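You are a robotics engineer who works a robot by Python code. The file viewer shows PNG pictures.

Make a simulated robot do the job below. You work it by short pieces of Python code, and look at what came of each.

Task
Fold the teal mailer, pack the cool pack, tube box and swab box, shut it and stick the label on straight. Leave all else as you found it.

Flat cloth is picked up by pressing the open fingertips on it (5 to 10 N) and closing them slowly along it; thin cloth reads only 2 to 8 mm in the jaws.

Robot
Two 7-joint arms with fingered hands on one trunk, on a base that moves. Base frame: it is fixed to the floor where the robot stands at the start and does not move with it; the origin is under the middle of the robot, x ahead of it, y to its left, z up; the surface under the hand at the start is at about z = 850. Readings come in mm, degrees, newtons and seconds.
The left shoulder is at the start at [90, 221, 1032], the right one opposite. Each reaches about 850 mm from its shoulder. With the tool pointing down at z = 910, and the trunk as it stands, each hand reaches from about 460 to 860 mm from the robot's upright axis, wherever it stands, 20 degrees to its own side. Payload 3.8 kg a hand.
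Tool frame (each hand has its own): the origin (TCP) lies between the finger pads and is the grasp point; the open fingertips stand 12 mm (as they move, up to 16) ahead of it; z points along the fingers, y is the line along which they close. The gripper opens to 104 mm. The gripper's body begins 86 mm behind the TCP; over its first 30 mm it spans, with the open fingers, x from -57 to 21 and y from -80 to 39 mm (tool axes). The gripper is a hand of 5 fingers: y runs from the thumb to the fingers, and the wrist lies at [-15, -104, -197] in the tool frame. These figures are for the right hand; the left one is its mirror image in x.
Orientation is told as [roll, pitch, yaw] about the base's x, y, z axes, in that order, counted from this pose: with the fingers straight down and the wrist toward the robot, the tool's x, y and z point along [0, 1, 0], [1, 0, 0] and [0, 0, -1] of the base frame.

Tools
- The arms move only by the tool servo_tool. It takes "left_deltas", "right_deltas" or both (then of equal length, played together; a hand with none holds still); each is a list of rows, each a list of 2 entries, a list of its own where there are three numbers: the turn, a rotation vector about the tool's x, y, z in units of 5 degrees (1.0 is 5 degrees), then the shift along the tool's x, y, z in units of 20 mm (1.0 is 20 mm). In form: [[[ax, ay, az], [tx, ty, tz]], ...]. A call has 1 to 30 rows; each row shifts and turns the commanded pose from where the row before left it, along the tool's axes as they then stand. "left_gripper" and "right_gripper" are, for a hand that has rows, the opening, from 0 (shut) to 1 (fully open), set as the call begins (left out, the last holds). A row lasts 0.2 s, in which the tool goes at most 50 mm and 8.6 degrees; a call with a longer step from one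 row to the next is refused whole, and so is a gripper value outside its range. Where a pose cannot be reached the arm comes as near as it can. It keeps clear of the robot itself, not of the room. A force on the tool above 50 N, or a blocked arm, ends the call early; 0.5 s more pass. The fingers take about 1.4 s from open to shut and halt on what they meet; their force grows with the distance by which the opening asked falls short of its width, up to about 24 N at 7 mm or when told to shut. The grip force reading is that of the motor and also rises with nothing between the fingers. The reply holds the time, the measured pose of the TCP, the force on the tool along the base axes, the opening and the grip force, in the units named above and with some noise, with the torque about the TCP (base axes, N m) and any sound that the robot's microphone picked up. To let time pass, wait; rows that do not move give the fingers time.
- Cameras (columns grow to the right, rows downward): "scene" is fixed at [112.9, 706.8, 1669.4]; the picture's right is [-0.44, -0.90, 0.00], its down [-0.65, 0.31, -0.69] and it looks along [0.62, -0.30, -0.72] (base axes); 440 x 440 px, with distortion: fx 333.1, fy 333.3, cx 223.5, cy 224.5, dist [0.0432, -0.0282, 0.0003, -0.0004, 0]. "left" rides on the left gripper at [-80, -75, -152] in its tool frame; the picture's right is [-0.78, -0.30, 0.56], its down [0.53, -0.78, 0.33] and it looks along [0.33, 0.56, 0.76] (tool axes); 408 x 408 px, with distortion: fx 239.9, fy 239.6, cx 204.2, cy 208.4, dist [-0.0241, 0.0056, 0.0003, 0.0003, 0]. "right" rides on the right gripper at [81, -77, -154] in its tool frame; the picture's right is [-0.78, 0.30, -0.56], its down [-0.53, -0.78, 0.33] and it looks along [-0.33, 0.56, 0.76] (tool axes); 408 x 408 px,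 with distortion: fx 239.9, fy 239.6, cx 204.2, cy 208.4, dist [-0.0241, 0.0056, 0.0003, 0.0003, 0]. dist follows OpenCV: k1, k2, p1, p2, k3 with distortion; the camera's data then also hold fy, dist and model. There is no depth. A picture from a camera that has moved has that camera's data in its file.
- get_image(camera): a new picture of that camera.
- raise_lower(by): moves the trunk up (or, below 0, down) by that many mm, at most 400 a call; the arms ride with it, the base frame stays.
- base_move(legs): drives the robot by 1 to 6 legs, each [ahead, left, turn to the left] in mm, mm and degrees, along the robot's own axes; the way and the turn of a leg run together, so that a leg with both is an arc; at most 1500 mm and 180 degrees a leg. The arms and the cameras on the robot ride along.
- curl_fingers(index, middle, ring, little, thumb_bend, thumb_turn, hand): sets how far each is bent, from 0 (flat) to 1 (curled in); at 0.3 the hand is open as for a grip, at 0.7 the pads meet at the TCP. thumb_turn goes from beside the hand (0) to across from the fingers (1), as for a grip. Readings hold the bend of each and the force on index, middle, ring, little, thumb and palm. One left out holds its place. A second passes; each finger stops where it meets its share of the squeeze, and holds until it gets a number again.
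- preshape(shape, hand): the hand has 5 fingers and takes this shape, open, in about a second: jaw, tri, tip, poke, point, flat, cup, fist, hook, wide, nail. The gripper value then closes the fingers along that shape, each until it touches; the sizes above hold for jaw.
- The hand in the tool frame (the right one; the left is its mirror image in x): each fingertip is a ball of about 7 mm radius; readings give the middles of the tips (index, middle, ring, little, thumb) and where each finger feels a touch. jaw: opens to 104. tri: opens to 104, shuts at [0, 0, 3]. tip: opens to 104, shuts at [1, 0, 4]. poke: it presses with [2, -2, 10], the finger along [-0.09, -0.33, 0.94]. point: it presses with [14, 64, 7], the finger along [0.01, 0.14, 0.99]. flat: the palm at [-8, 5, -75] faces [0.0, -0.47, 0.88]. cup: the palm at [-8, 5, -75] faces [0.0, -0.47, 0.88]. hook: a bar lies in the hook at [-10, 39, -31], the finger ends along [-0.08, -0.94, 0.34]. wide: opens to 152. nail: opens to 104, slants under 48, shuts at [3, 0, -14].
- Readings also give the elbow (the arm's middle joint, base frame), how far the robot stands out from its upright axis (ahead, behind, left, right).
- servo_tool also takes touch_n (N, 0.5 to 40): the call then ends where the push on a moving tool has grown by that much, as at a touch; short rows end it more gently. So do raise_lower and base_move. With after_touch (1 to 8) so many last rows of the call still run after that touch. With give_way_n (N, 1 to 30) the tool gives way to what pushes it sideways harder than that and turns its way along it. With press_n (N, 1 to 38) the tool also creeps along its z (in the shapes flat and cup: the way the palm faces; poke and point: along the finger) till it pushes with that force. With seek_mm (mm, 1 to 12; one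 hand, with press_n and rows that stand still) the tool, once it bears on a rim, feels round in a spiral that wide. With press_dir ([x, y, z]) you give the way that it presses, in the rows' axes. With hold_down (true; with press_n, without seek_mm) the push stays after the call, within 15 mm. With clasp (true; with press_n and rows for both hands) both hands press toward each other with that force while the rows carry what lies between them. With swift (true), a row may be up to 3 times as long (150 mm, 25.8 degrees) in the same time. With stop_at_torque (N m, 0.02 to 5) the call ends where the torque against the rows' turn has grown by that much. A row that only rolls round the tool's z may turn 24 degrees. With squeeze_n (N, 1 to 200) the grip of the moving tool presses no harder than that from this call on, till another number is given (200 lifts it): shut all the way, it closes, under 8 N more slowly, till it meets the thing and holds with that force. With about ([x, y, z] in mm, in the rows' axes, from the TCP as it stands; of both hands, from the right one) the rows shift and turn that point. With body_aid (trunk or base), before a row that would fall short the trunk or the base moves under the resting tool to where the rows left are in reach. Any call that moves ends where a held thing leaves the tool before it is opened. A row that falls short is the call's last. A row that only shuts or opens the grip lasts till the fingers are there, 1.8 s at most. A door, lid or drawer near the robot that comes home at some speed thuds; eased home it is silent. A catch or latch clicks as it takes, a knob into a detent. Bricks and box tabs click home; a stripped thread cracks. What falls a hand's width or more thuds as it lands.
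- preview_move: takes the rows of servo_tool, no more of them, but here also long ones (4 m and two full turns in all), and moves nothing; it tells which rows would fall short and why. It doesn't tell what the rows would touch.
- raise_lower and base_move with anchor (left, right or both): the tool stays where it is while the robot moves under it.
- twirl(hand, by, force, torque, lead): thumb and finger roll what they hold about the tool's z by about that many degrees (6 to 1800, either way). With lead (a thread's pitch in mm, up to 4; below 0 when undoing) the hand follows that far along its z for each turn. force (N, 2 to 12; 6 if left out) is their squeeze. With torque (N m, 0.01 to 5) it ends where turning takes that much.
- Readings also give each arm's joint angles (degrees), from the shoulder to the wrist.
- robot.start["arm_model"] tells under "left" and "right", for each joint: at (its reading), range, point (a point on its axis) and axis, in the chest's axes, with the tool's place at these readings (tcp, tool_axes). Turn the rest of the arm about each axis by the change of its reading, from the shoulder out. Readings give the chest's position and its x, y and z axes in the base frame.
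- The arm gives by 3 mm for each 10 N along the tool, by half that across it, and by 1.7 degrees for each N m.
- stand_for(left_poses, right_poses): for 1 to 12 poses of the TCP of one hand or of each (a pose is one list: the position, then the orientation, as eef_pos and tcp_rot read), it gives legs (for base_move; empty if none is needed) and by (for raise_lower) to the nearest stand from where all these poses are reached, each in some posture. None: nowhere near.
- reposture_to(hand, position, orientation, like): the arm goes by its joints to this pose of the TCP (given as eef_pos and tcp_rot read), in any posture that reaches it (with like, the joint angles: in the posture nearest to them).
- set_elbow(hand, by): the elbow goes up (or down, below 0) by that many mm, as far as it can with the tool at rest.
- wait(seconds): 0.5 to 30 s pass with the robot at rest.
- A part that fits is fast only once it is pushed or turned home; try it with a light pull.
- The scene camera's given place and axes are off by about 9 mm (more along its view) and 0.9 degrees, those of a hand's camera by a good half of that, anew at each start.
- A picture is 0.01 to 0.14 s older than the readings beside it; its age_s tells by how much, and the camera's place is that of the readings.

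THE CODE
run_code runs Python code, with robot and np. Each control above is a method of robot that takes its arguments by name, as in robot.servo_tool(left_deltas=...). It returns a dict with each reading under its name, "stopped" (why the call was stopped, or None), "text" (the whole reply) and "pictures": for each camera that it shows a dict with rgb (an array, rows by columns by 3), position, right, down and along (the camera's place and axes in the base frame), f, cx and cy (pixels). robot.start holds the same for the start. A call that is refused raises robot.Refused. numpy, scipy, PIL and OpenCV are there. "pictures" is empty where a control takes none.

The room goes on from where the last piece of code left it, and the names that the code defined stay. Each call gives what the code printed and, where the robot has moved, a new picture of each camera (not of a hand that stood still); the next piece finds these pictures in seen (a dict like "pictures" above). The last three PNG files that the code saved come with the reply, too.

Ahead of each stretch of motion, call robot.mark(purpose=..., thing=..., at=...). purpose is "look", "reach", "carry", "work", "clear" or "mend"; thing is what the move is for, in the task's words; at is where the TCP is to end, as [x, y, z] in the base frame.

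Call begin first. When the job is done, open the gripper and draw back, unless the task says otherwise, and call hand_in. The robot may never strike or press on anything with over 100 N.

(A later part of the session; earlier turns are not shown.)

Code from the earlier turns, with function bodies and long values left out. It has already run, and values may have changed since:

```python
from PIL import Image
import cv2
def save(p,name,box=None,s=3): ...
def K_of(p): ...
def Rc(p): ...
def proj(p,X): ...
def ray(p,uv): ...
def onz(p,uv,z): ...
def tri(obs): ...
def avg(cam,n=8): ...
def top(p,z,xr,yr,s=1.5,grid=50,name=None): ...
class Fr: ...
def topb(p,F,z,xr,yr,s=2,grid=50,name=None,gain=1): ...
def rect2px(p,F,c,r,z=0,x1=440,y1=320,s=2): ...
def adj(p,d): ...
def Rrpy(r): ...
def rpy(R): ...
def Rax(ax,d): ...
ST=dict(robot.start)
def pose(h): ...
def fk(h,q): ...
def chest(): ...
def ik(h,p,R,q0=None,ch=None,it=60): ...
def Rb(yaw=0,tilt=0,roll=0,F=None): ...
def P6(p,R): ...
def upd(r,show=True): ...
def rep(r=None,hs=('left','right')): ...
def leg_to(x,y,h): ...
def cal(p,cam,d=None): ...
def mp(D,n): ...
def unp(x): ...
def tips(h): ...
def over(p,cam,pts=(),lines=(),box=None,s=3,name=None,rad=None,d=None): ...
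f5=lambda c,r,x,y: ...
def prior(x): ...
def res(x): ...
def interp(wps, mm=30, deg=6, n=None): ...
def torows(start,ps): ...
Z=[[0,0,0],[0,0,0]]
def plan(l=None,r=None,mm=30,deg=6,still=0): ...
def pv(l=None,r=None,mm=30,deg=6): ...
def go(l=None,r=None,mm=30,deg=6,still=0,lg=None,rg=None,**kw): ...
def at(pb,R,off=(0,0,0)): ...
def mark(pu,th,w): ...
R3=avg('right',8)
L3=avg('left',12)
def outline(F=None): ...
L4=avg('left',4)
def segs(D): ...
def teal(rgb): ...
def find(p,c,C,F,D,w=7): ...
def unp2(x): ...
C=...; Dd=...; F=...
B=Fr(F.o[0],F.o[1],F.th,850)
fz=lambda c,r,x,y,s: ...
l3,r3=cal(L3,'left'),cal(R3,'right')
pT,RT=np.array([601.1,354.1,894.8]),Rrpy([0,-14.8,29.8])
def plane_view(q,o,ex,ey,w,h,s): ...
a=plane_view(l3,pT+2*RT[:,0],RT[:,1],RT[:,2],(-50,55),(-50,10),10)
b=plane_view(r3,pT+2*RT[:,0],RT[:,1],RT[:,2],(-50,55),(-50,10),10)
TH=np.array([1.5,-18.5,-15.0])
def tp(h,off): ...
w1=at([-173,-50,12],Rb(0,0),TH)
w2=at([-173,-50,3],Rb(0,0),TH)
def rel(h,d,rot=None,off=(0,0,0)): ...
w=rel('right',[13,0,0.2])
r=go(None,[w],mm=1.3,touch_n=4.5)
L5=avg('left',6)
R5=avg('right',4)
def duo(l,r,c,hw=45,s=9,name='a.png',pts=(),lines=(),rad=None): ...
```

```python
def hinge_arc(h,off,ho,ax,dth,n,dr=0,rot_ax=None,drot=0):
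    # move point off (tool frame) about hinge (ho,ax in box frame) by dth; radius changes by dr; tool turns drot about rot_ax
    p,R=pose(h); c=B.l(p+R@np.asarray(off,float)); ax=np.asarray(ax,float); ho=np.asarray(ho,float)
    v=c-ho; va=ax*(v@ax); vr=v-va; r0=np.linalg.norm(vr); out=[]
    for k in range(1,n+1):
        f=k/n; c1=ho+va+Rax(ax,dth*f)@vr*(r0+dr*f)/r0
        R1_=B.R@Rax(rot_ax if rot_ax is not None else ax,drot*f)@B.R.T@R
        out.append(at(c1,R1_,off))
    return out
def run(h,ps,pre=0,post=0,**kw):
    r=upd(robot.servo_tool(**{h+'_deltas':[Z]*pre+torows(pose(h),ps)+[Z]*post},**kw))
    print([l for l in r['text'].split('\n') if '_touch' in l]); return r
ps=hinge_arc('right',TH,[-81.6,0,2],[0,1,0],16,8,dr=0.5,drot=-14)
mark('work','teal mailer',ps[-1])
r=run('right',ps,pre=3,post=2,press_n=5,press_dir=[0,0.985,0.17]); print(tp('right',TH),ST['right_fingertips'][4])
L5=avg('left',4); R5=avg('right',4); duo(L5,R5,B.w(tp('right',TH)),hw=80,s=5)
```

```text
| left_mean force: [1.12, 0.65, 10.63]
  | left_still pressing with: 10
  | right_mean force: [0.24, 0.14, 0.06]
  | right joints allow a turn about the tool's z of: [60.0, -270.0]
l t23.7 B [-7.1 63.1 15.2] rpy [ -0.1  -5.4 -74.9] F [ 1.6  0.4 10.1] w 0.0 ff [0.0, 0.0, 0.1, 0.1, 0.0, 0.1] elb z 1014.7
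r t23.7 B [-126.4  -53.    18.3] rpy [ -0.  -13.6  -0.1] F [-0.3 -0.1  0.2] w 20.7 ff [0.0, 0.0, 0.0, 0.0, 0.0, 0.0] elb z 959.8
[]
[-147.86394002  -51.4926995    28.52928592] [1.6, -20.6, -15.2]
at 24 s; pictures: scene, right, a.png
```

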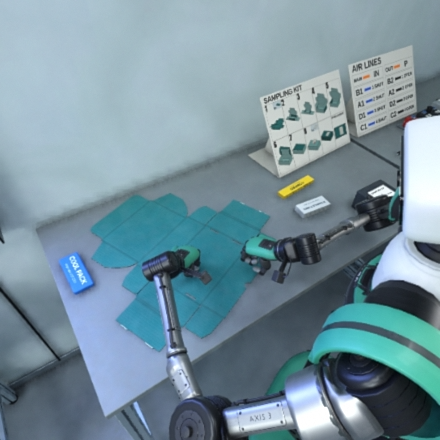

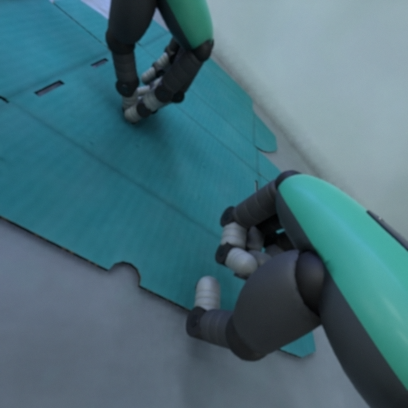

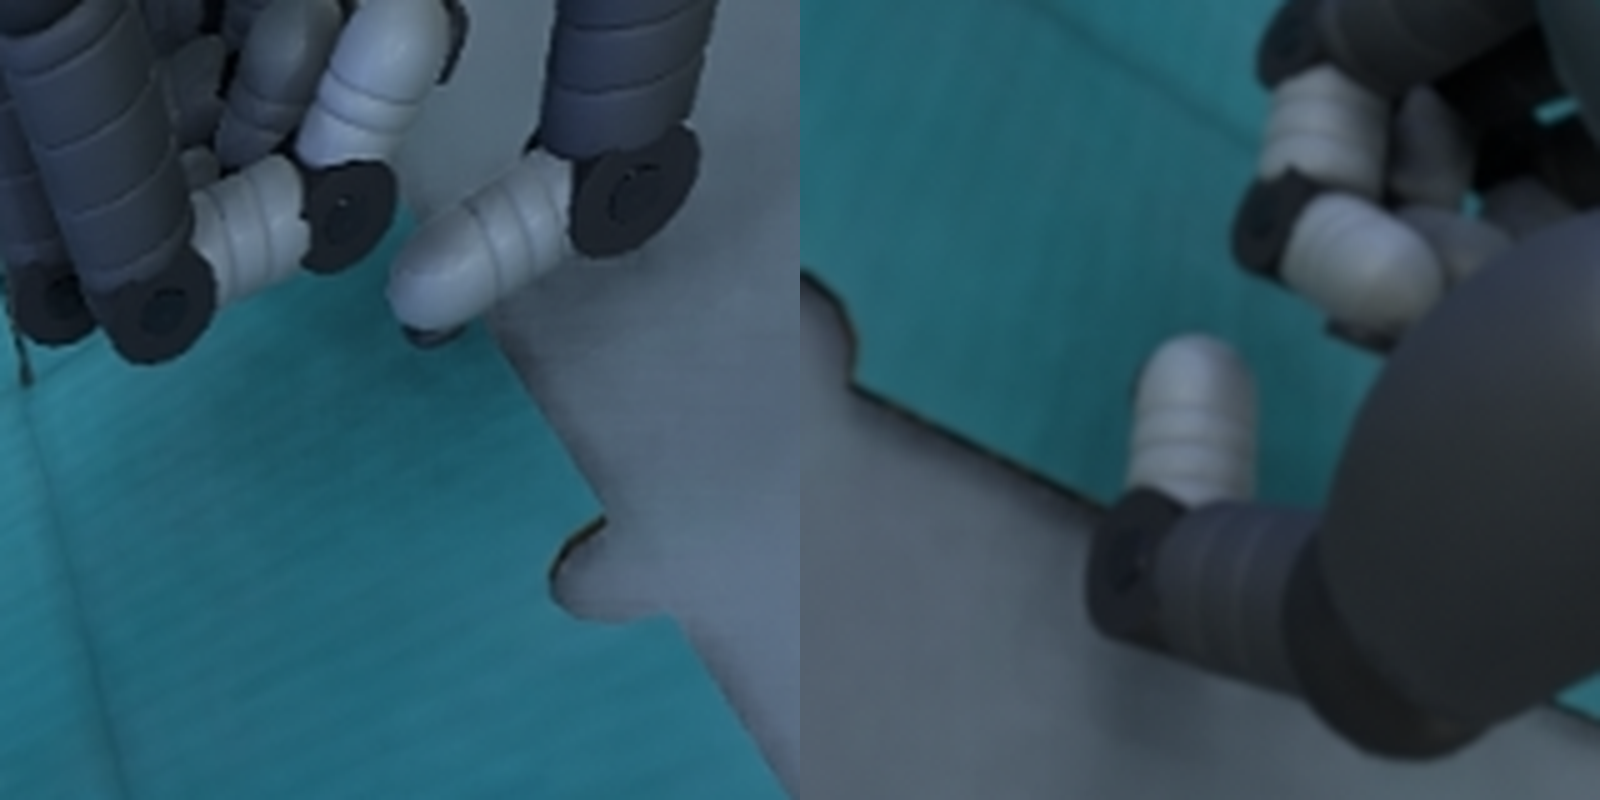

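```python
W_,S_,E_,H_,LL_,TK_,LW_,DU_,EA_,SI_=81.6,125.7,123.0,76.9,159.4,70.8,113.9,68.4,76.4,283.7
OH_,SP_=76.0,7.0; IH_=SI_-S_-OH_-SP_; T_=3.0
ANG=dict(front=0,back=0,lid=0,tuck=0,dl=0,dr=0,efl=0,efr=0,ebl=0,ebr=0,ol=0,or_=0,sl=0,sr=0,il=0,ir=0)
def Hm(o,ax,d):
    M=np.eye(4); M[:3,:3]=Rax(ax,d); M[:3,3]=np.array(o)-M[:3,:3]@np.array(o,float); return M
HZ=T_/2
def panels(A=None,zz=T_):
    A={**ANG,**(A or {})}; P_={}
    def add(n,M,pts): P_[n]=np.array([(M@[a,b,zz,1])[:3] for a,b in pts+[pts[0]]])
    I=np.eye(4); add('base',I,[(-W_,-S_),(W_,-S_),(W_,S_),(-W_,S_)])
    Mf=Hm([-W_,0,HZ],[0,1,0],A['front']); f=-W_-H_
    add('front',Mf,[(-W_,-E_),(f,-E_),(f,-10),(f+7,-7),(f+10,0),(f+7,7),(f,10),(f,E_),(-W_,E_)])
    Mb=Hm([W_,0,HZ],[0,-1,0],A['back']); hb=W_+H_; add('back',Mb,[(W_,-E_),(hb,-E_),(hb,E_),(W_,E_)])
    Ml=Mb@Hm([hb,0,HZ],[0,-1,0],A['lid']); ld=hb+LL_; add('lid',Ml,[(hb,-LW_),(ld,-LW_),(ld,LW_),(hb,LW_)])
    Mt=Ml@Hm([ld,0,HZ],[0,-1,0],A['tuck']); tk=ld+TK_; add('tuck',Mt,[(ld,-111),(tk-20,-110),(tk-6,-104),(tk,-90),(tk,90),(tk-6,104),(tk-20,110),(ld,111)])
    for s,k in((1,'l'),(-1,'r')):
        add('d'+k,Ml@Hm([0,s*LW_,HZ],[s,0,0],A['d'+k]),[(hb+3,s*LW_),(hb+7,s*(LW_+16)),(hb+21,s*(LW_+36)),(hb+45,s*(LW_+56)),(hb+70,s*(LW_+DU_)),(ld-30,s*(LW_+DU_)),(ld-8,s*LW_)])
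        for t,nm,M in((-1,'ef',Mf),(1,'eb',Mb)):
            add(nm+k,M@Hm([0,s*E_,HZ],[s,0,0],A[nm+k]),[(t*(W_+3),s*E_),(t*(W_+3),s*(E_+EA_)),(t*(W_+60),s*(E_+EA_)),(t*(W_+71),s*(E_+54)),(t*(W_+75),s*E_)])
        Mo=Hm([0,s*S_,HZ],[s,0,0],A['ol' if s>0 else 'or_']); o=S_+OH_
        add('o'+k,Mo,[(-W_,s*S_),(-W_,s*o),(W_,s*o),(W_,s*S_)])
        Ms=Mo@Hm([0,s*o,HZ],[s,0,0],A['s'+k]); Mi=Ms@Hm([0,s*(o+SP_),HZ],[s,0,0],A['i'+k])
        add('i'+k,Mi,[(-78,s*(o+SP_)),(-76,s*SI_),(76,s*SI_),(78,s*(o+SP_))])
    return P_
def show(ps,A=None,only=None,s=2.3,name='a.png',F=None,pts=(),boxes=None):
    P_=panels(A); Ls=[(F or B).w(v) for k,v in P_.items() if only is None or k in only]
    ims=[over(p,c,pts,Ls,s=s*408/p['rgb'].shape[0] if not boxes else 940/(boxes[i][2]-boxes[i][0]),box=boxes[i] if boxes else None) for i,(p,c) in enumerate(ps)]
    hh=min(i.shape[0] for i in ims); Image.fromarray(np.hstack([i[:hh] for i in ims])).save(name)
show([(L5,'left'),(R5,'right')])
L4b=dict(L4); d=np.hstack([L4['rgb'][0:200,240:408],L5['rgb'][0:200,240:408]]); save(d,'b.png',s=5)
```

```text
at 24 s; pictures: a.png, b.png
```

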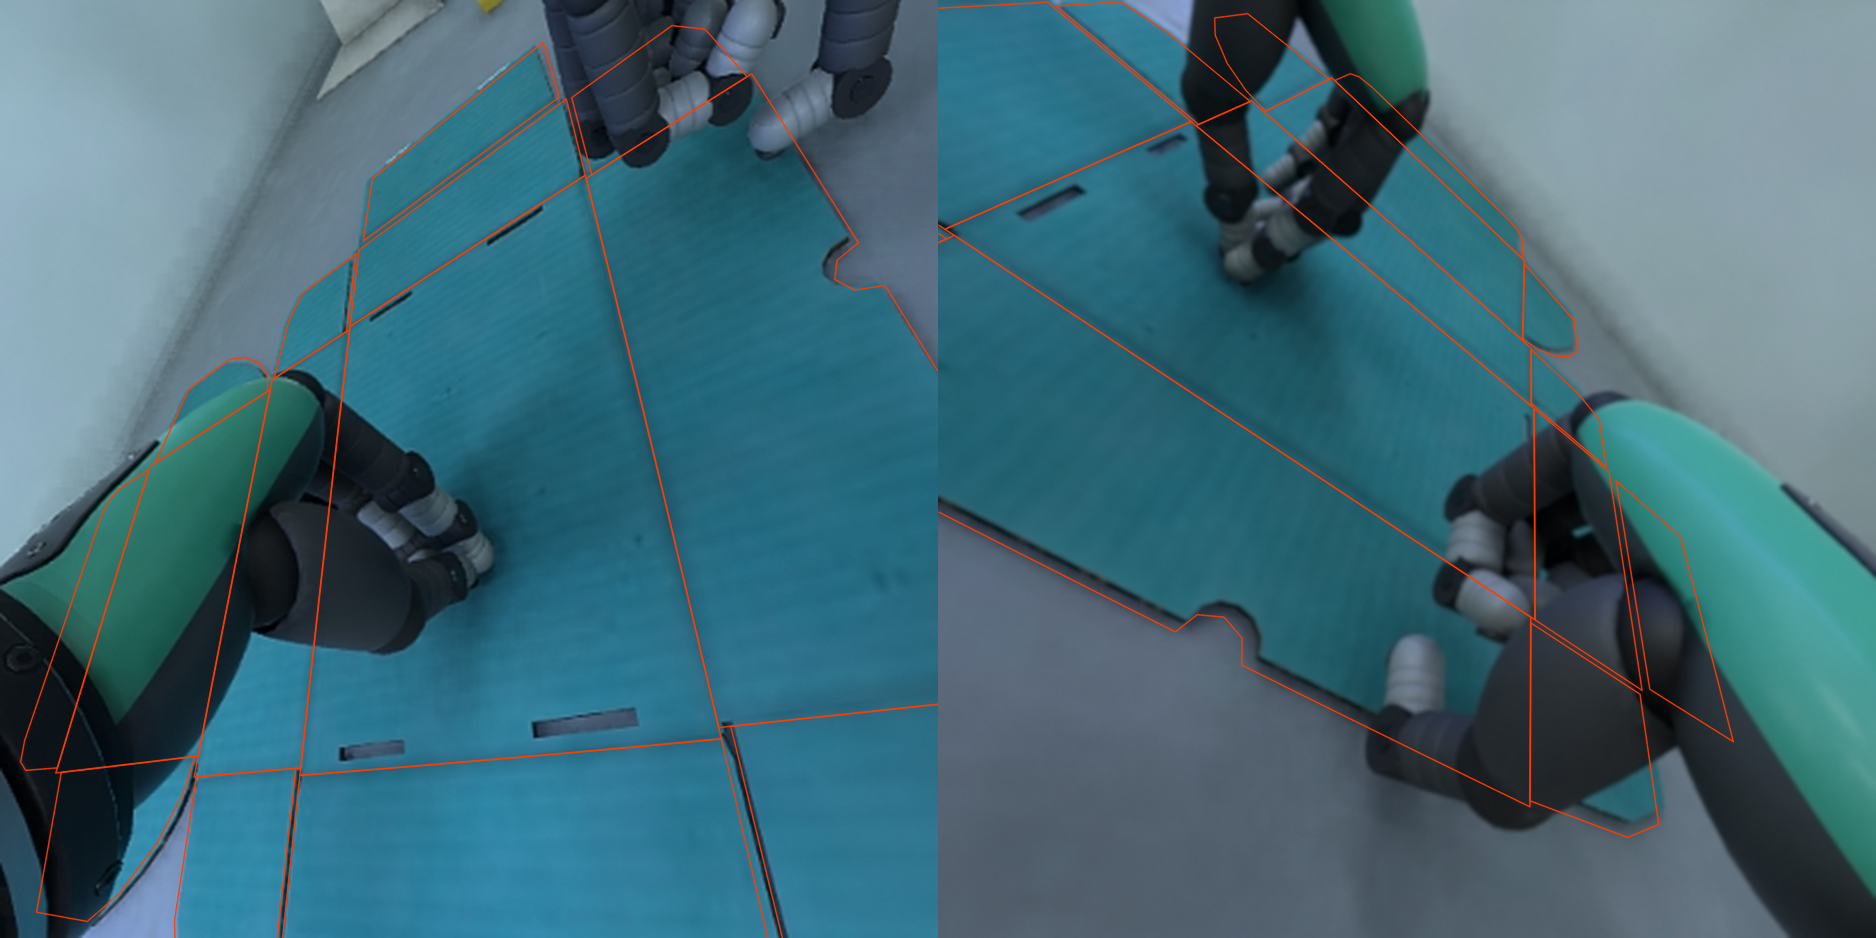

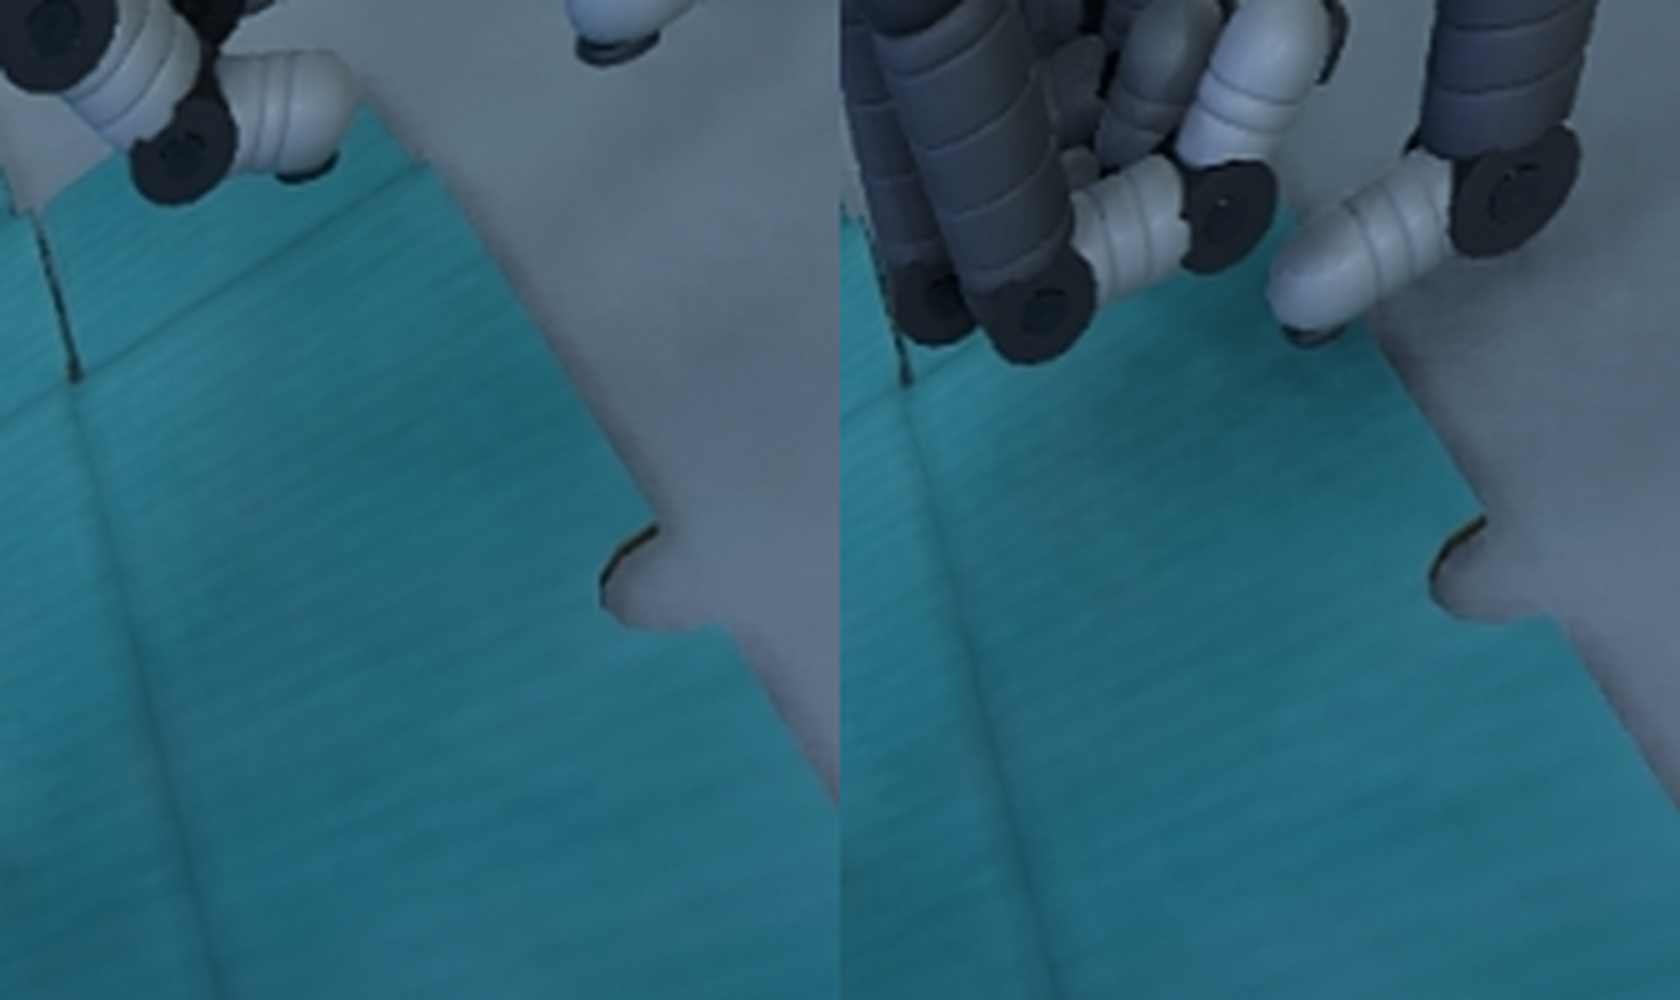

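```python
wl=at([-8,62,20],Rb(-78,0)); wr=at([-171,-50,12],Rb(0,0),TH)
mark('mend','teal mailer',wr)
r=go([rel('left',[0,0,8]),wl],[at([-171,-50,22],Rb(0,6),TH),wr],mm=8,deg=3,lg=0.7,still=2)
print(ST['left_fingertips'])
r=upd(robot.servo_tool(left_deltas=[Z]*8,press_n=16,hold_down=True)); print(np.round(B.l(tips('left')),1),[l for l in r['text'].split('\n') if '_touch' in l])
c=tp('right',TH); print(c)
r=go(None,[rel('right',[0,0,3-c[2]])],mm=1.5,touch_n=2); print(tp('right',TH))
r=go(None,[rel('right',[14,0,0.3])],mm=1.5,touch_n=5); print(tp('right',TH),ST['right_fingertips'][4],[l for l in r['text'].split('\n') if '_touch' in l])
```

```text
| left_mean force: [0.06, 0.97, 3.15]
  | right_mean force: [0.32, -0.06, -0.12]
  | left joints allow a turn about the tool's z of: [130.0, -200.0]
  | right joints allow a turn about the tool's z of: [50.0, -250.0]
l t25.8 B [-9.3 62.9 15.4] rpy [  0.2   0.2 -78.3] F [-0.2  1.   3.7] w 71.4 ff [0.1, 4.0, 0.0, 0.0, 0.1, 0.0] elb z 1025.1
r t25.8 B [-152.2  -49.2   -3.1] rpy [-0.  -0.3 -0.1] F [ 0.7 -0.  -0.3] w 20.7 ff [0.1, 0.0, 0.0, 0.0, 0.1, 0.0] elb z 953.7
  err left [-1.3  0.9 -4.6] 0.4
  err right [ 0.3  2.3 -0.1] 0.3
[[-5.9, 43.6, 4.3], [9.8, 42.5, 4.0], [27.8, 44.0, 1.0], [42.2, 45.2, -13.4], [-0.8, -44.7, 3.1]]
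  | left_mean force: [-1.01, 0.72, 14.37]
  | left_still pressing with: 16
  | right_mean force: [0.05, 0.02, 0.08]
  | left joints allow a turn about the tool's z of: [130.0, -200.0]
l t27.9 B [-8.9 62.4 15.1] rpy [  0.5  -0.2 -78.2] F [-1.6  3.  15.9] w 72.3 ff [0.0, 13.3, 0.1, 0.0, 2.3, 0.0] elb z 1022.4
r t27.9 B [-152.   -48.3   -2.4] rpy [ 0.1 -0.4 -0. ] F [-0.2 -1.2  0.1] w 20.7 ff [0.1, 0.1, 0.0, 0.0, 0.1, 0.1] elb z 953.7
[[ -5.3  19.6  10.9]
 [ 10.3  22.8  12. ]
 [ 27.3  25.   14.5]
 [ 41.5  26.8  29. ]
 [-18.8 106.   11.8]] ['left_touch: [-, [7.7, 42.4, 12.2], -, -, [-3.0, -50.4, 11.4]]']
[-170.61395418  -46.77761203   12.47307623]
STOPPED: stopped in row 6 (right hand): the force on the tool changed by as much as was asked; the commanded pose now lies on the row's line, as far along as the tool got
  | left_still pressing with: 16
  | right joints allow a turn about the tool's z of: [30.0, -250.0]
  | stopped in row 6 (right hand): the force on the tool changed by as much as was asked; the commanded pose now lies on the row's line, as far along as the tool got
l t29.6 B [-9.2 62.5 13.6] rpy [  0.6  -0.5 -78.3] F [-2.6  4.9 15.9] w 72.2 ff [0.1, 15.8, 0.0, 0.1, 0.3, 0.0] elb z 1021.3
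r t29.6 B [-153.   -50.1   -6.7] rpy [-0.  -0.4 -0. ] F [0.9 0.1 0.7] w 20.6 ff [0.0, 0.0, 0.1, 0.1, 0.5, 0.0] elb z 953.9
  err right [-1.  -1.9  5.2] 0.1
[-171.57840458  -48.61952275    8.17048115]
  | left_still pressing with: 16
  | right joints allow a turn about the tool's z of: [30.0, -250.0]
l t31.9 B [-9.2 60.7 13.3] rpy [  0.5  -0.5 -78.3] F [ 0.5  0.9 14.3] w 71.1 ff [3.5, 7.5, 0.0, 0.0, 3.5, 0.1] elb z 1022.6
r t31.9 B [-140.2  -51.2   -6.1] rpy [ 0.1 -0.3 -0. ] F [-3.5 -0.2  1.6] w 21.5 ff [0.0, 0.0, 0.0, 0.0, 5.7, 0.0] elb z 954.6
  err right [-1.2 -1.   0.3] 0.1
[-158.75716149  -49.69001969    8.80552416] [1.9, -22.2, -14.0] ['left_touch: [[-9.0, 45.4, 12.3], [7.8, 43.1, 12.8], -, -, [-3.9, -49.2, 11.0]]', 'right_touch: [-, -, -, -, [2.3, -16.8, -8.0]]']
at 32 s; pictures: scene, right, left
```

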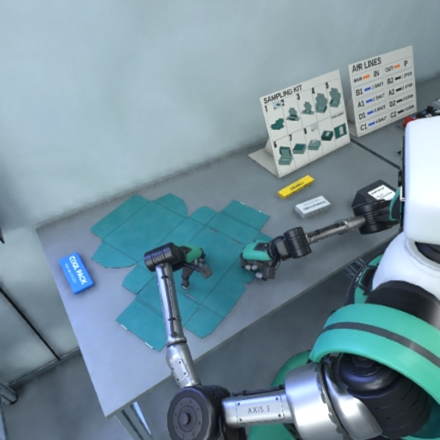

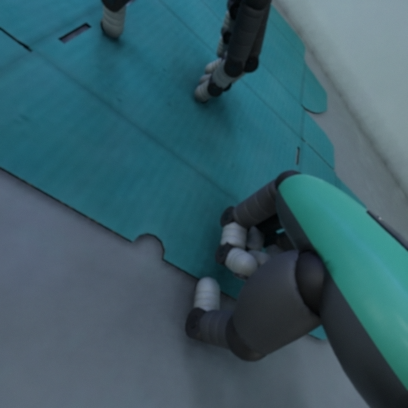

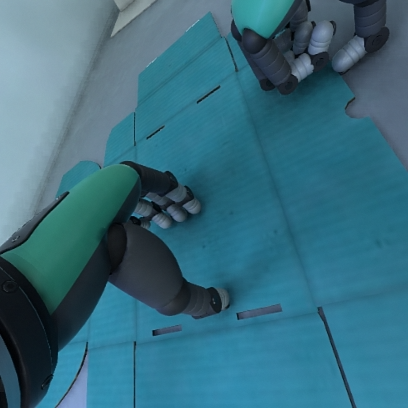

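```python
def touch(r,h):
    return [l for l in r['text'].split('\n') if l.startswith(h+'_touch')]
ims=[]
mark('work','teal mailer',at([-155,-50,22],Rb(0,8),TH))
ps=[rel('right',[1.5,0,0]),rel('right',[3,0,0])]
r=run('right',ps,post=2); print(tp('right',TH),ST['right_fingertips'][4]); ims.append(robot.get_image(camera='left')['pictures']['left'])
for k in range(2):
    ps=hinge_arc('right',TH,[-80,0,1.5],[0,1,0],4,2,dr=0.3,drot=-4)
    r=run('right',ps,post=2); print(tp('right',TH),ST['right_fingertips'][4]); ims.append(robot.get_image(camera='left')['pictures']['left'])
    if ST['right_finger forces'][4]<1.5: break
save(np.hstack([i['rgb'][10:150,300:408] for i in ims]),'a.png',s=6)
```

```text
| left_mean force: [0.23, 1.85, 16.05]
  | left_still pressing with: 16
  | right_mean force: [-5.62, -4.46, 1.93]
  | right joints allow a turn about the tool's z of: [30.0, -250.0]
l t32.8 B [-9.3 60.6 13.2] rpy [  0.6  -0.5 -78.2] F [ 1.8  0.6 16.3] w 71.3 ff [3.0, 8.6, 0.1, 0.1, 4.8, 0.1] elb z 1022.6
r t32.8 B [-138.2  -50.1   -5.8] rpy [ 0.  -0.4  0.1] F [-7.5 -1.8  3.1] w 22.0 ff [0.1, 0.0, 0.0, 0.1, 12.8, 0.0] elb z 954.4
['left_touch: [[-8.8, 46.1, 12.1], [7.9, 43.2, 12.2], -, -, [-3.9, -49.2, 11.9]]', 'right_touch: [-, -, -, -, [2.7, -18.2, -8.0]]']
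[-156.79588545  -48.65200216    9.07048115] [1.7, -23.0, -14.3]
  | left_mean force: [0.7, 1.04, 15.55]
  | left_still pressing with: 16
  | right_mean force: [-3.84, -3.3, -0.72]
  | right joints allow a turn about the tool's z of: [30.0, -260.0]
l t33.8 B [-8.8 60.6 13.2] rpy [  0.6  -0.5 -78.2] F [ 1.5  1.  16.5] w 71.3 ff [1.8, 8.7, 0.0, 0.0, 6.0, 0.1] elb z 1021.6
r t33.8 B [-135.7  -51.1   -0.8] rpy [ 0.1 -4.1  0.3] F [-3.8 -0.6 -0.2] w 22.6 ff [0.0, 0.0, 0.0, 0.1, 8.6, 0.1] elb z 956.8
['left_touch: [[-8.3, 46.7, 11.9], [7.7, 43.0, 11.0], -, -, [-3.6, -48.5, 10.8]]', 'right_touch: [-, -, -, -, [2.7, -18.5, -7.8]]']
[-155.18414959  -49.75249259   12.84149753] [2.5, -23.3, -13.0]
  | left_mean force: [1.48, 0.76, 16.9]
  | left_still pressing with: 16
  | right_mean force: [-4.08, -3.26, -1.44]
  | right joints allow a turn about the tool's z of: [60.0, -260.0]
l t34.7 B [-8.8 60.7 13.2] rpy [  0.7  -0.4 -78.2] F [ 1.4 -0.2 17.1] w 71.3 ff [1.8, 9.2, 0.0, 0.0, 5.5, 0.1] elb z 1021.6
r t34.7 B [-132.9  -50.9    6.2] rpy [ 0.1 -8.1 -0.1] F [-5.2 -1.  -1.4] w 22.7 ff [0.1, 0.0, 0.1, 0.1, 7.5, 0.0] elb z 957.0
['left_touch: [[-8.7, 46.7, 12.2], [8.0, 42.7, 11.8], -, -, [-3.7, -48.7, 10.8]]', 'right_touch: [-, -, -, -, [4.1, -17.3, -6.4]]']
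[-153.28604179  -49.38004784   18.44625133] [2.5, -23.3, -13.0]
at 35 s; pictures: scene, right, a.png
```

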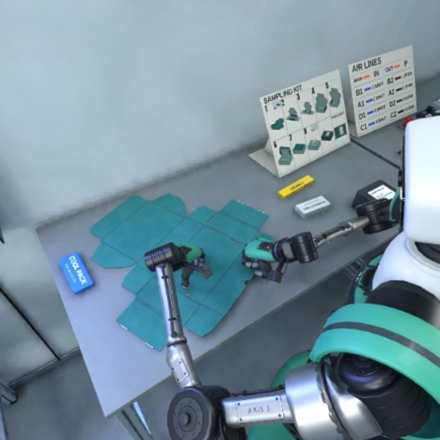

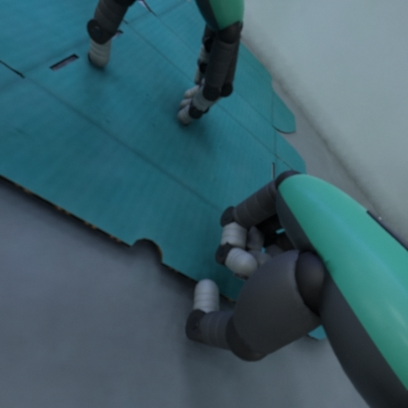

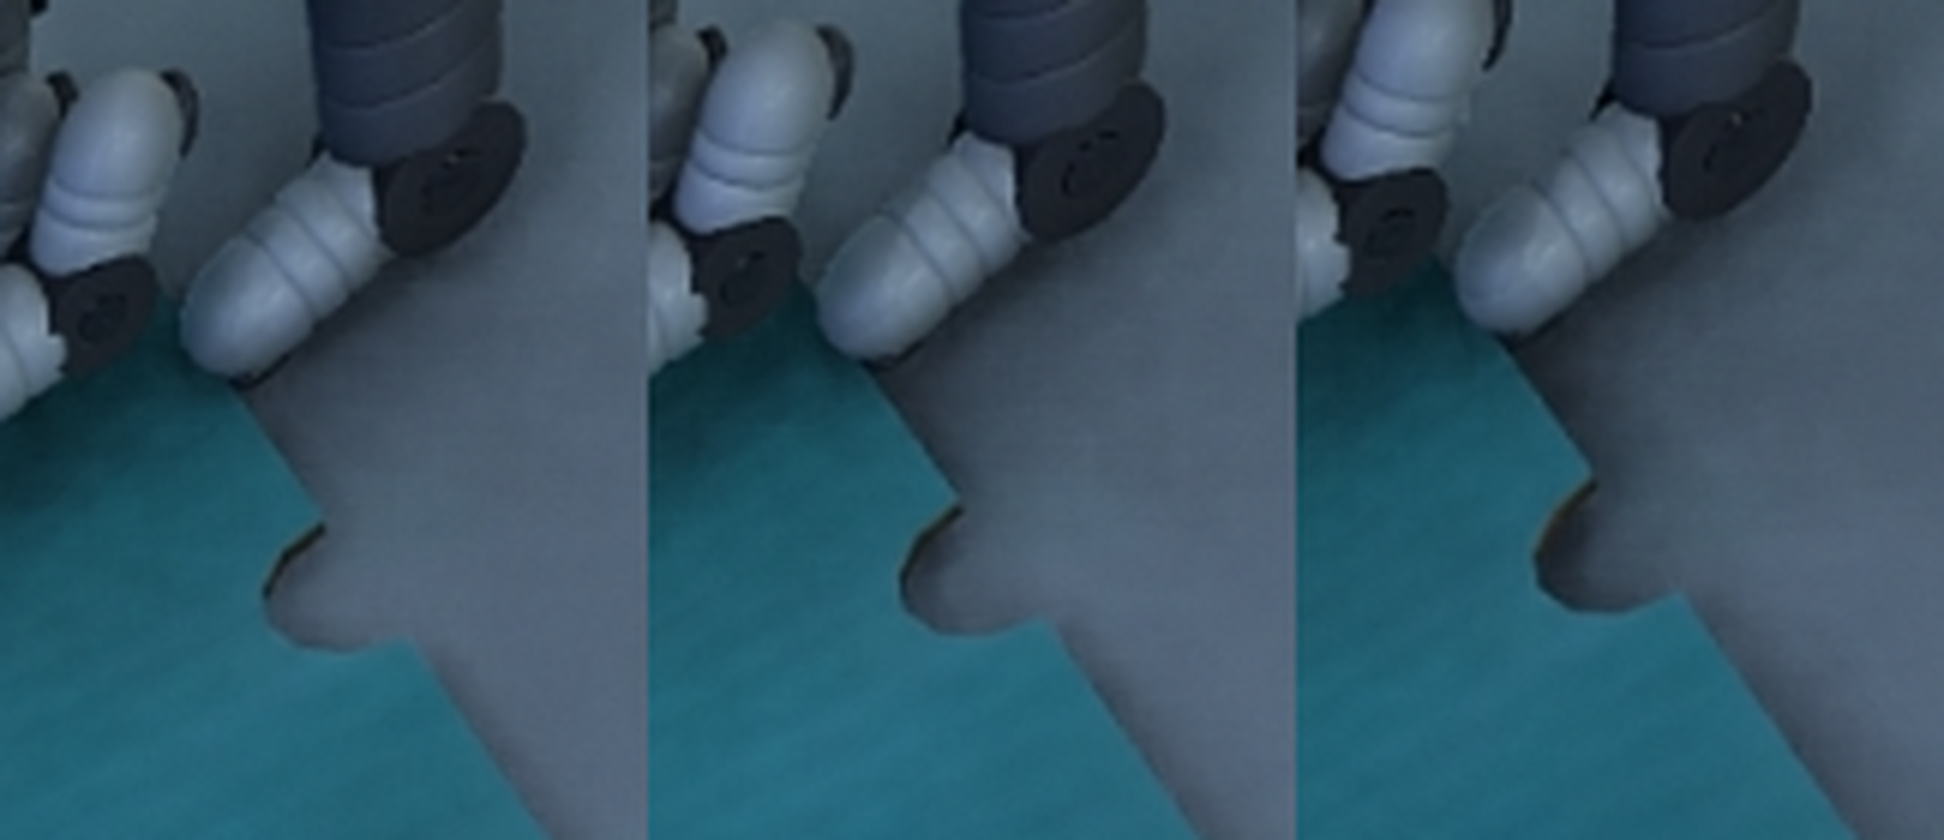

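```python
NE=np.array([3,-17.3,-6.4]); print(tp('right',NE))
def tang(h,off,ho,sg=1):
    c=tp(h,off); F_=B.R.T@np.array(ST.get(h+'_mean force',ST[h+'_ft_force'])); v=np.array([c[0]-ho[0],c[2]-ho[2]]); r=np.linalg.norm(v); e=v/r
    f=np.array([F_[0],F_[2]]); print('ang %.1f r %.1f radial %.1f tang %.1f'%(np.degrees(np.arctan2(v[1],-sg*v[0])),r,f@e,sg*(f[0]*e[1]-f[1]*e[0])))
ps=hinge_arc('right',NE,[-80,0,1.5],[0,1,0],27,9,dr=-1.2,drot=20)
print(robot.preview_move(right_deltas=torows(pose('right'),ps))['text'])
ims=[]
mark('work','teal mailer',ps[-1])
for k in range(3):
    ps=hinge_arc('right',NE,[-80,0,1.5],[0,1,0],9,4,dr=-0.8 if k==0 else 0,drot=7)
    r=run('right',ps,post=2); tang('right',NE,[-80,0,1.5]); print(ST['right_fingertips'][4],ST['right_joint angles']); ims.append(robot.get_image(camera='left')['pictures']['left'])
    if ST['right_finger forces'][4]<1.5: break
save(np.hstack([i['rgb'][0:160,280:408] for i in ims]),'a.png',s=5)
```

```text
[-150.88311501  -47.87062717   10.1037342 ]
every row is in reach
right fingertips at the last pose, as now bent (base frame): [[620.0, 374.0, 931.0], [633.0, 366.0, 928.0], [640.0, 351.0, 936.0], [647.0, 341.0, 943.0], [606.0, 362.0, 898.0]]
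  | left_mean force: [1.69, 1.12, 16.61]
  | left_still pressing with: 16
  | right_mean force: [-4.58, -3.72, -2.18]
  | right joints allow a turn about the tool's z of: [50.0, -250.0]
l t36.0 B [-8.7 60.8 13.2] rpy [  0.6  -0.4 -78.1] F [ 2.2 -0.1 16.2] w 71.3 ff [1.8, 9.7, 0.0, 0.1, 4.9, 0.0] elb z 1021.6
r t36.0 B [-132.5  -51.6   13.3] rpy [-0.1 -1.7  0.4] F [-5.5 -0.6 -2.2] w 23.0 ff [0.1, 0.0, 0.0, 0.0, 11.1, 0.0] elb z 957.8
['left_touch: [[-8.6, 46.4, 11.5], [7.9, 42.7, 11.6], -, -, [-4.0, -49.0, 11.4]]', 'right_touch: [-, -, -, -, [3.7, -19.3, -7.3]]']
ang 14.2 r 72.2 radial 5.1 tang -3.5
[2.0, -24.1, -13.3] [33.4, 32.8, -57.2, 130.6, 7.4, -96.3, 62.7]
  | left_mean force: [1.73, 1.3, 16.55]
  | left_still pressing with: 16
  | right_mean force: [-3.93, -4.13, -2.35]
  | right joints allow a turn about the tool's z of: [20.0, -240.0]
l t37.3 B [-8.8 60.7 13.2] rpy [  0.6  -0.4 -78.1] F [ 2.3  1.  15.8] w 71.3 ff [1.8, 9.6, 0.0, 0.0, 4.8, 0.0] elb z 1021.6
r t37.3 B [-130.   -50.9   21.5] rpy [-0.1  5.5  0.2] F [-5.6 -1.9 -1.8] w 23.5 ff [0.0, 0.0, 0.0, 0.0, 10.7, 0.0] elb z 959.7
['left_touch: [[-8.9, 47.0, 11.3], [7.9, 42.7, 12.1], -, -, [-4.9, -48.1, 11.2]]', 'right_touch: [-, -, -, -, [2.9, -19.5, -6.6]]']
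ang 22.8 r 72.3 radial 4.1 tang -4.3
[2.0, -24.1, -13.3] [36.0, 29.5, -53.1, 127.3, 16.4, -101.3, 59.6]
  | left_mean force: [1.94, 1.31, 16.81]
  | left_still pressing with: 16
  | right_mean force: [-4.71, -4.21, -1.58]
  | right joints allow a turn about the tool's z of: [100.0, -230.0]
l t38.6 B [-8.7 60.8 13.2] rpy [  0.6  -0.4 -78.1] F [ 3.  -0.1 17.1] w 71.3 ff [1.8, 9.6, 0.1, 0.1, 5.1, 0.0] elb z 1022.1
r t38.6 B [-125.   -51.4   28.8] rpy [ 0.1 12.7  0.3] F [-6.  -1.7 -2.8] w 23.5 ff [0.0, 0.1, 0.1, 0.1, 10.4, 0.0] elb z 965.1
['left_touch: [[-8.9, 47.0, 11.4], [8.1, 42.7, 12.3], -, -, [-4.0, -49.4, 11.4]]', 'right_touch: [-, -, -, -, [2.8, -19.2, -6.3]]']
ang 31.7 r 71.1 radial 4.4 tang -4.6
[2.0, -24.1, -13.3] [39.2, 26.7, -50.0, 122.5, 25.1, -105.3, 57.5]
at 39 s; pictures: scene, right, a.png
```

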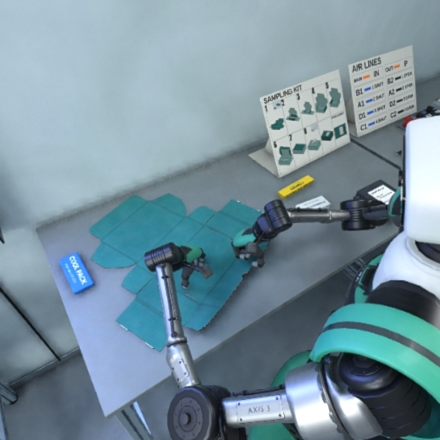

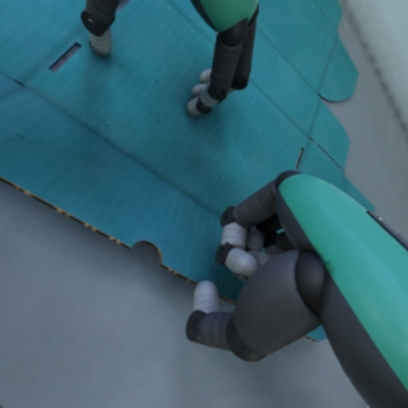

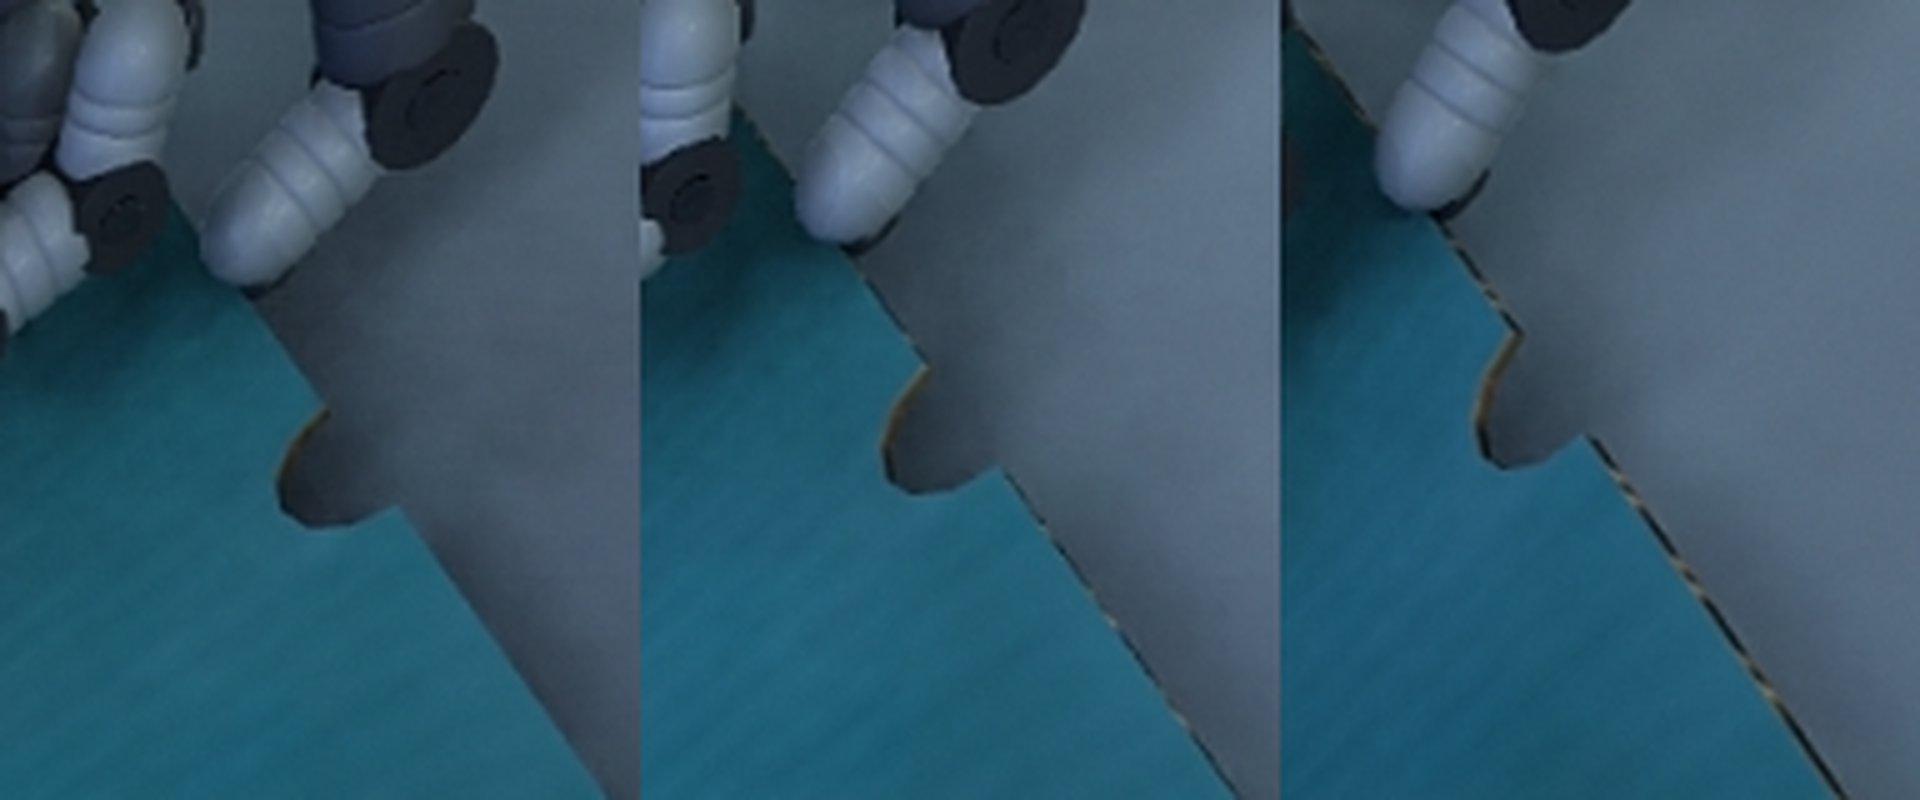

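```python
ims=[]
mark('work','teal mailer',at([-115,-50,70],Rb(0,5),NE))
for k,(dth,dr,drot) in enumerate(((12,-3,3),(12,0,-7),(12,0,-10))):
    ps=hinge_arc('right',NE,[-80,0,1.5],[0,1,0],dth,5,dr=dr,drot=drot)
    r=run('right',ps,post=2); tang('right',NE,[-80,0,1.5]); print(ST['right_fingertips'][4],ST['right_joint angles']); ims.append(robot.get_image(camera='left')['pictures']['left'])
    if ST['right_finger forces'][4]<1.5: break
L5=avg('left',3); R5=avg('right',3)
save(np.hstack([i['rgb'][0:160,280:408] for i in ims]),'a.png',s=5)
```

```text
| left_mean force: [2.5, 2.09, 15.5]
  | left_still pressing with: 16
  | right_mean force: [-6.31, -6.1, 1.52]
  | right joints allow a turn about the tool's z of: [110.0, -220.0]
l t40.1 B [-8.5 60.9 13.2] rpy [  0.8  -0.4 -78. ] F [ 3.7  0.  16.1] w 71.3 ff [1.6, 9.4, 0.1, 0.0, 5.1, 0.0] elb z 1022.1
r t40.1 B [-114.8  -50.5   40.9] rpy [ 0.3 15.4  0.5] F [-8.1 -2.2  1.2] w 23.9 ff [0.0, 0.0, 0.0, 0.1, 12.5, 0.0] elb z 967.5
['left_touch: [[-8.6, 46.9, 10.8], [8.0, 42.6, 12.1], -, -, [-3.0, -49.1, 11.3]]', 'right_touch: [-, -, -, -, [1.9, -19.2, -5.8]]']
ang 45.2 r 70.7 radial 7.1 tang -5.0
[2.0, -23.8, -11.8] [41.7, 24.7, -48.0, 118.9, 28.7, -107.3, 55.4]
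  | left_mean force: [2.57, 1.81, 16.31]
  | left_still pressing with: 16
  | right_mean force: [-5.42, -4.87, 3.04]
  | right joints allow a turn about the tool's z of: [100.0, -230.0]
l t41.6 B [-8.5 60.9 13.2] rpy [  0.8  -0.5 -78.1] F [ 3.7  0.5 15.4] w 71.3 ff [1.6, 9.6, 0.0, 0.1, 4.8, 0.1] elb z 1022.1
r t41.6 B [-103.3  -50.4   53. ] rpy [-0.1  8.7  0.2] F [-7.2 -1.7  2.9] w 23.6 ff [0.0, 0.0, 0.0, 0.0, 9.9, 0.0] elb z 970.0
['left_touch: [[-8.7, 46.6, 10.8], [7.6, 42.6, 11.8], -, -, [-3.9, -49.1, 10.8]]', 'right_touch: [-, -, -, -, [0.6, -20.0, -6.1]]']
ang 56.8 r 72.2 radial 6.4 tang -4.3
[1.6, -24.4, -13.0] [42.3, 25.8, -49.3, 121.5, 23.9, -105.1, 56.2]
  | left_mean force: [2.03, 1.86, 15.95]
  | left_still pressing with: 16
  | right_mean force: [-4.3, -4.13, 3.66]
  | right joints allow a turn about the tool's z of: [20.0, -240.0]
l t43.2 B [-8.5 60.9 13.2] rpy [  0.7  -0.3 -78.1] F [ 2.9  0.9 16.3] w 71.3 ff [1.5, 9.3, 0.0, 0.1, 5.1, 0.1] elb z 1022.1
r t43.2 B [-86.6 -49.7  64.1] rpy [ 0.1 -1.1  0.1] F [-5.6 -1.1  3.7] w 21.5 ff [0.1, 0.0, 0.0, 0.0, 8.7, 0.0] elb z 975.8
['left_touch: [[-8.7, 47.2, 10.4], [7.6, 42.7, 11.7], -, -, [-3.7, -48.6, 11.4]]', 'right_touch: [-, -, -, -, [0.2, -16.5, -7.1]]']
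ang 70.7 r 72.8 radial 5.4 tang -4.3
[2.0, -23.7, -13.8] [41.9, 28.1, -51.6, 125.0, 15.8, -100.3, 57.7]
at 43 s; pictures: scene, right, a.png
```

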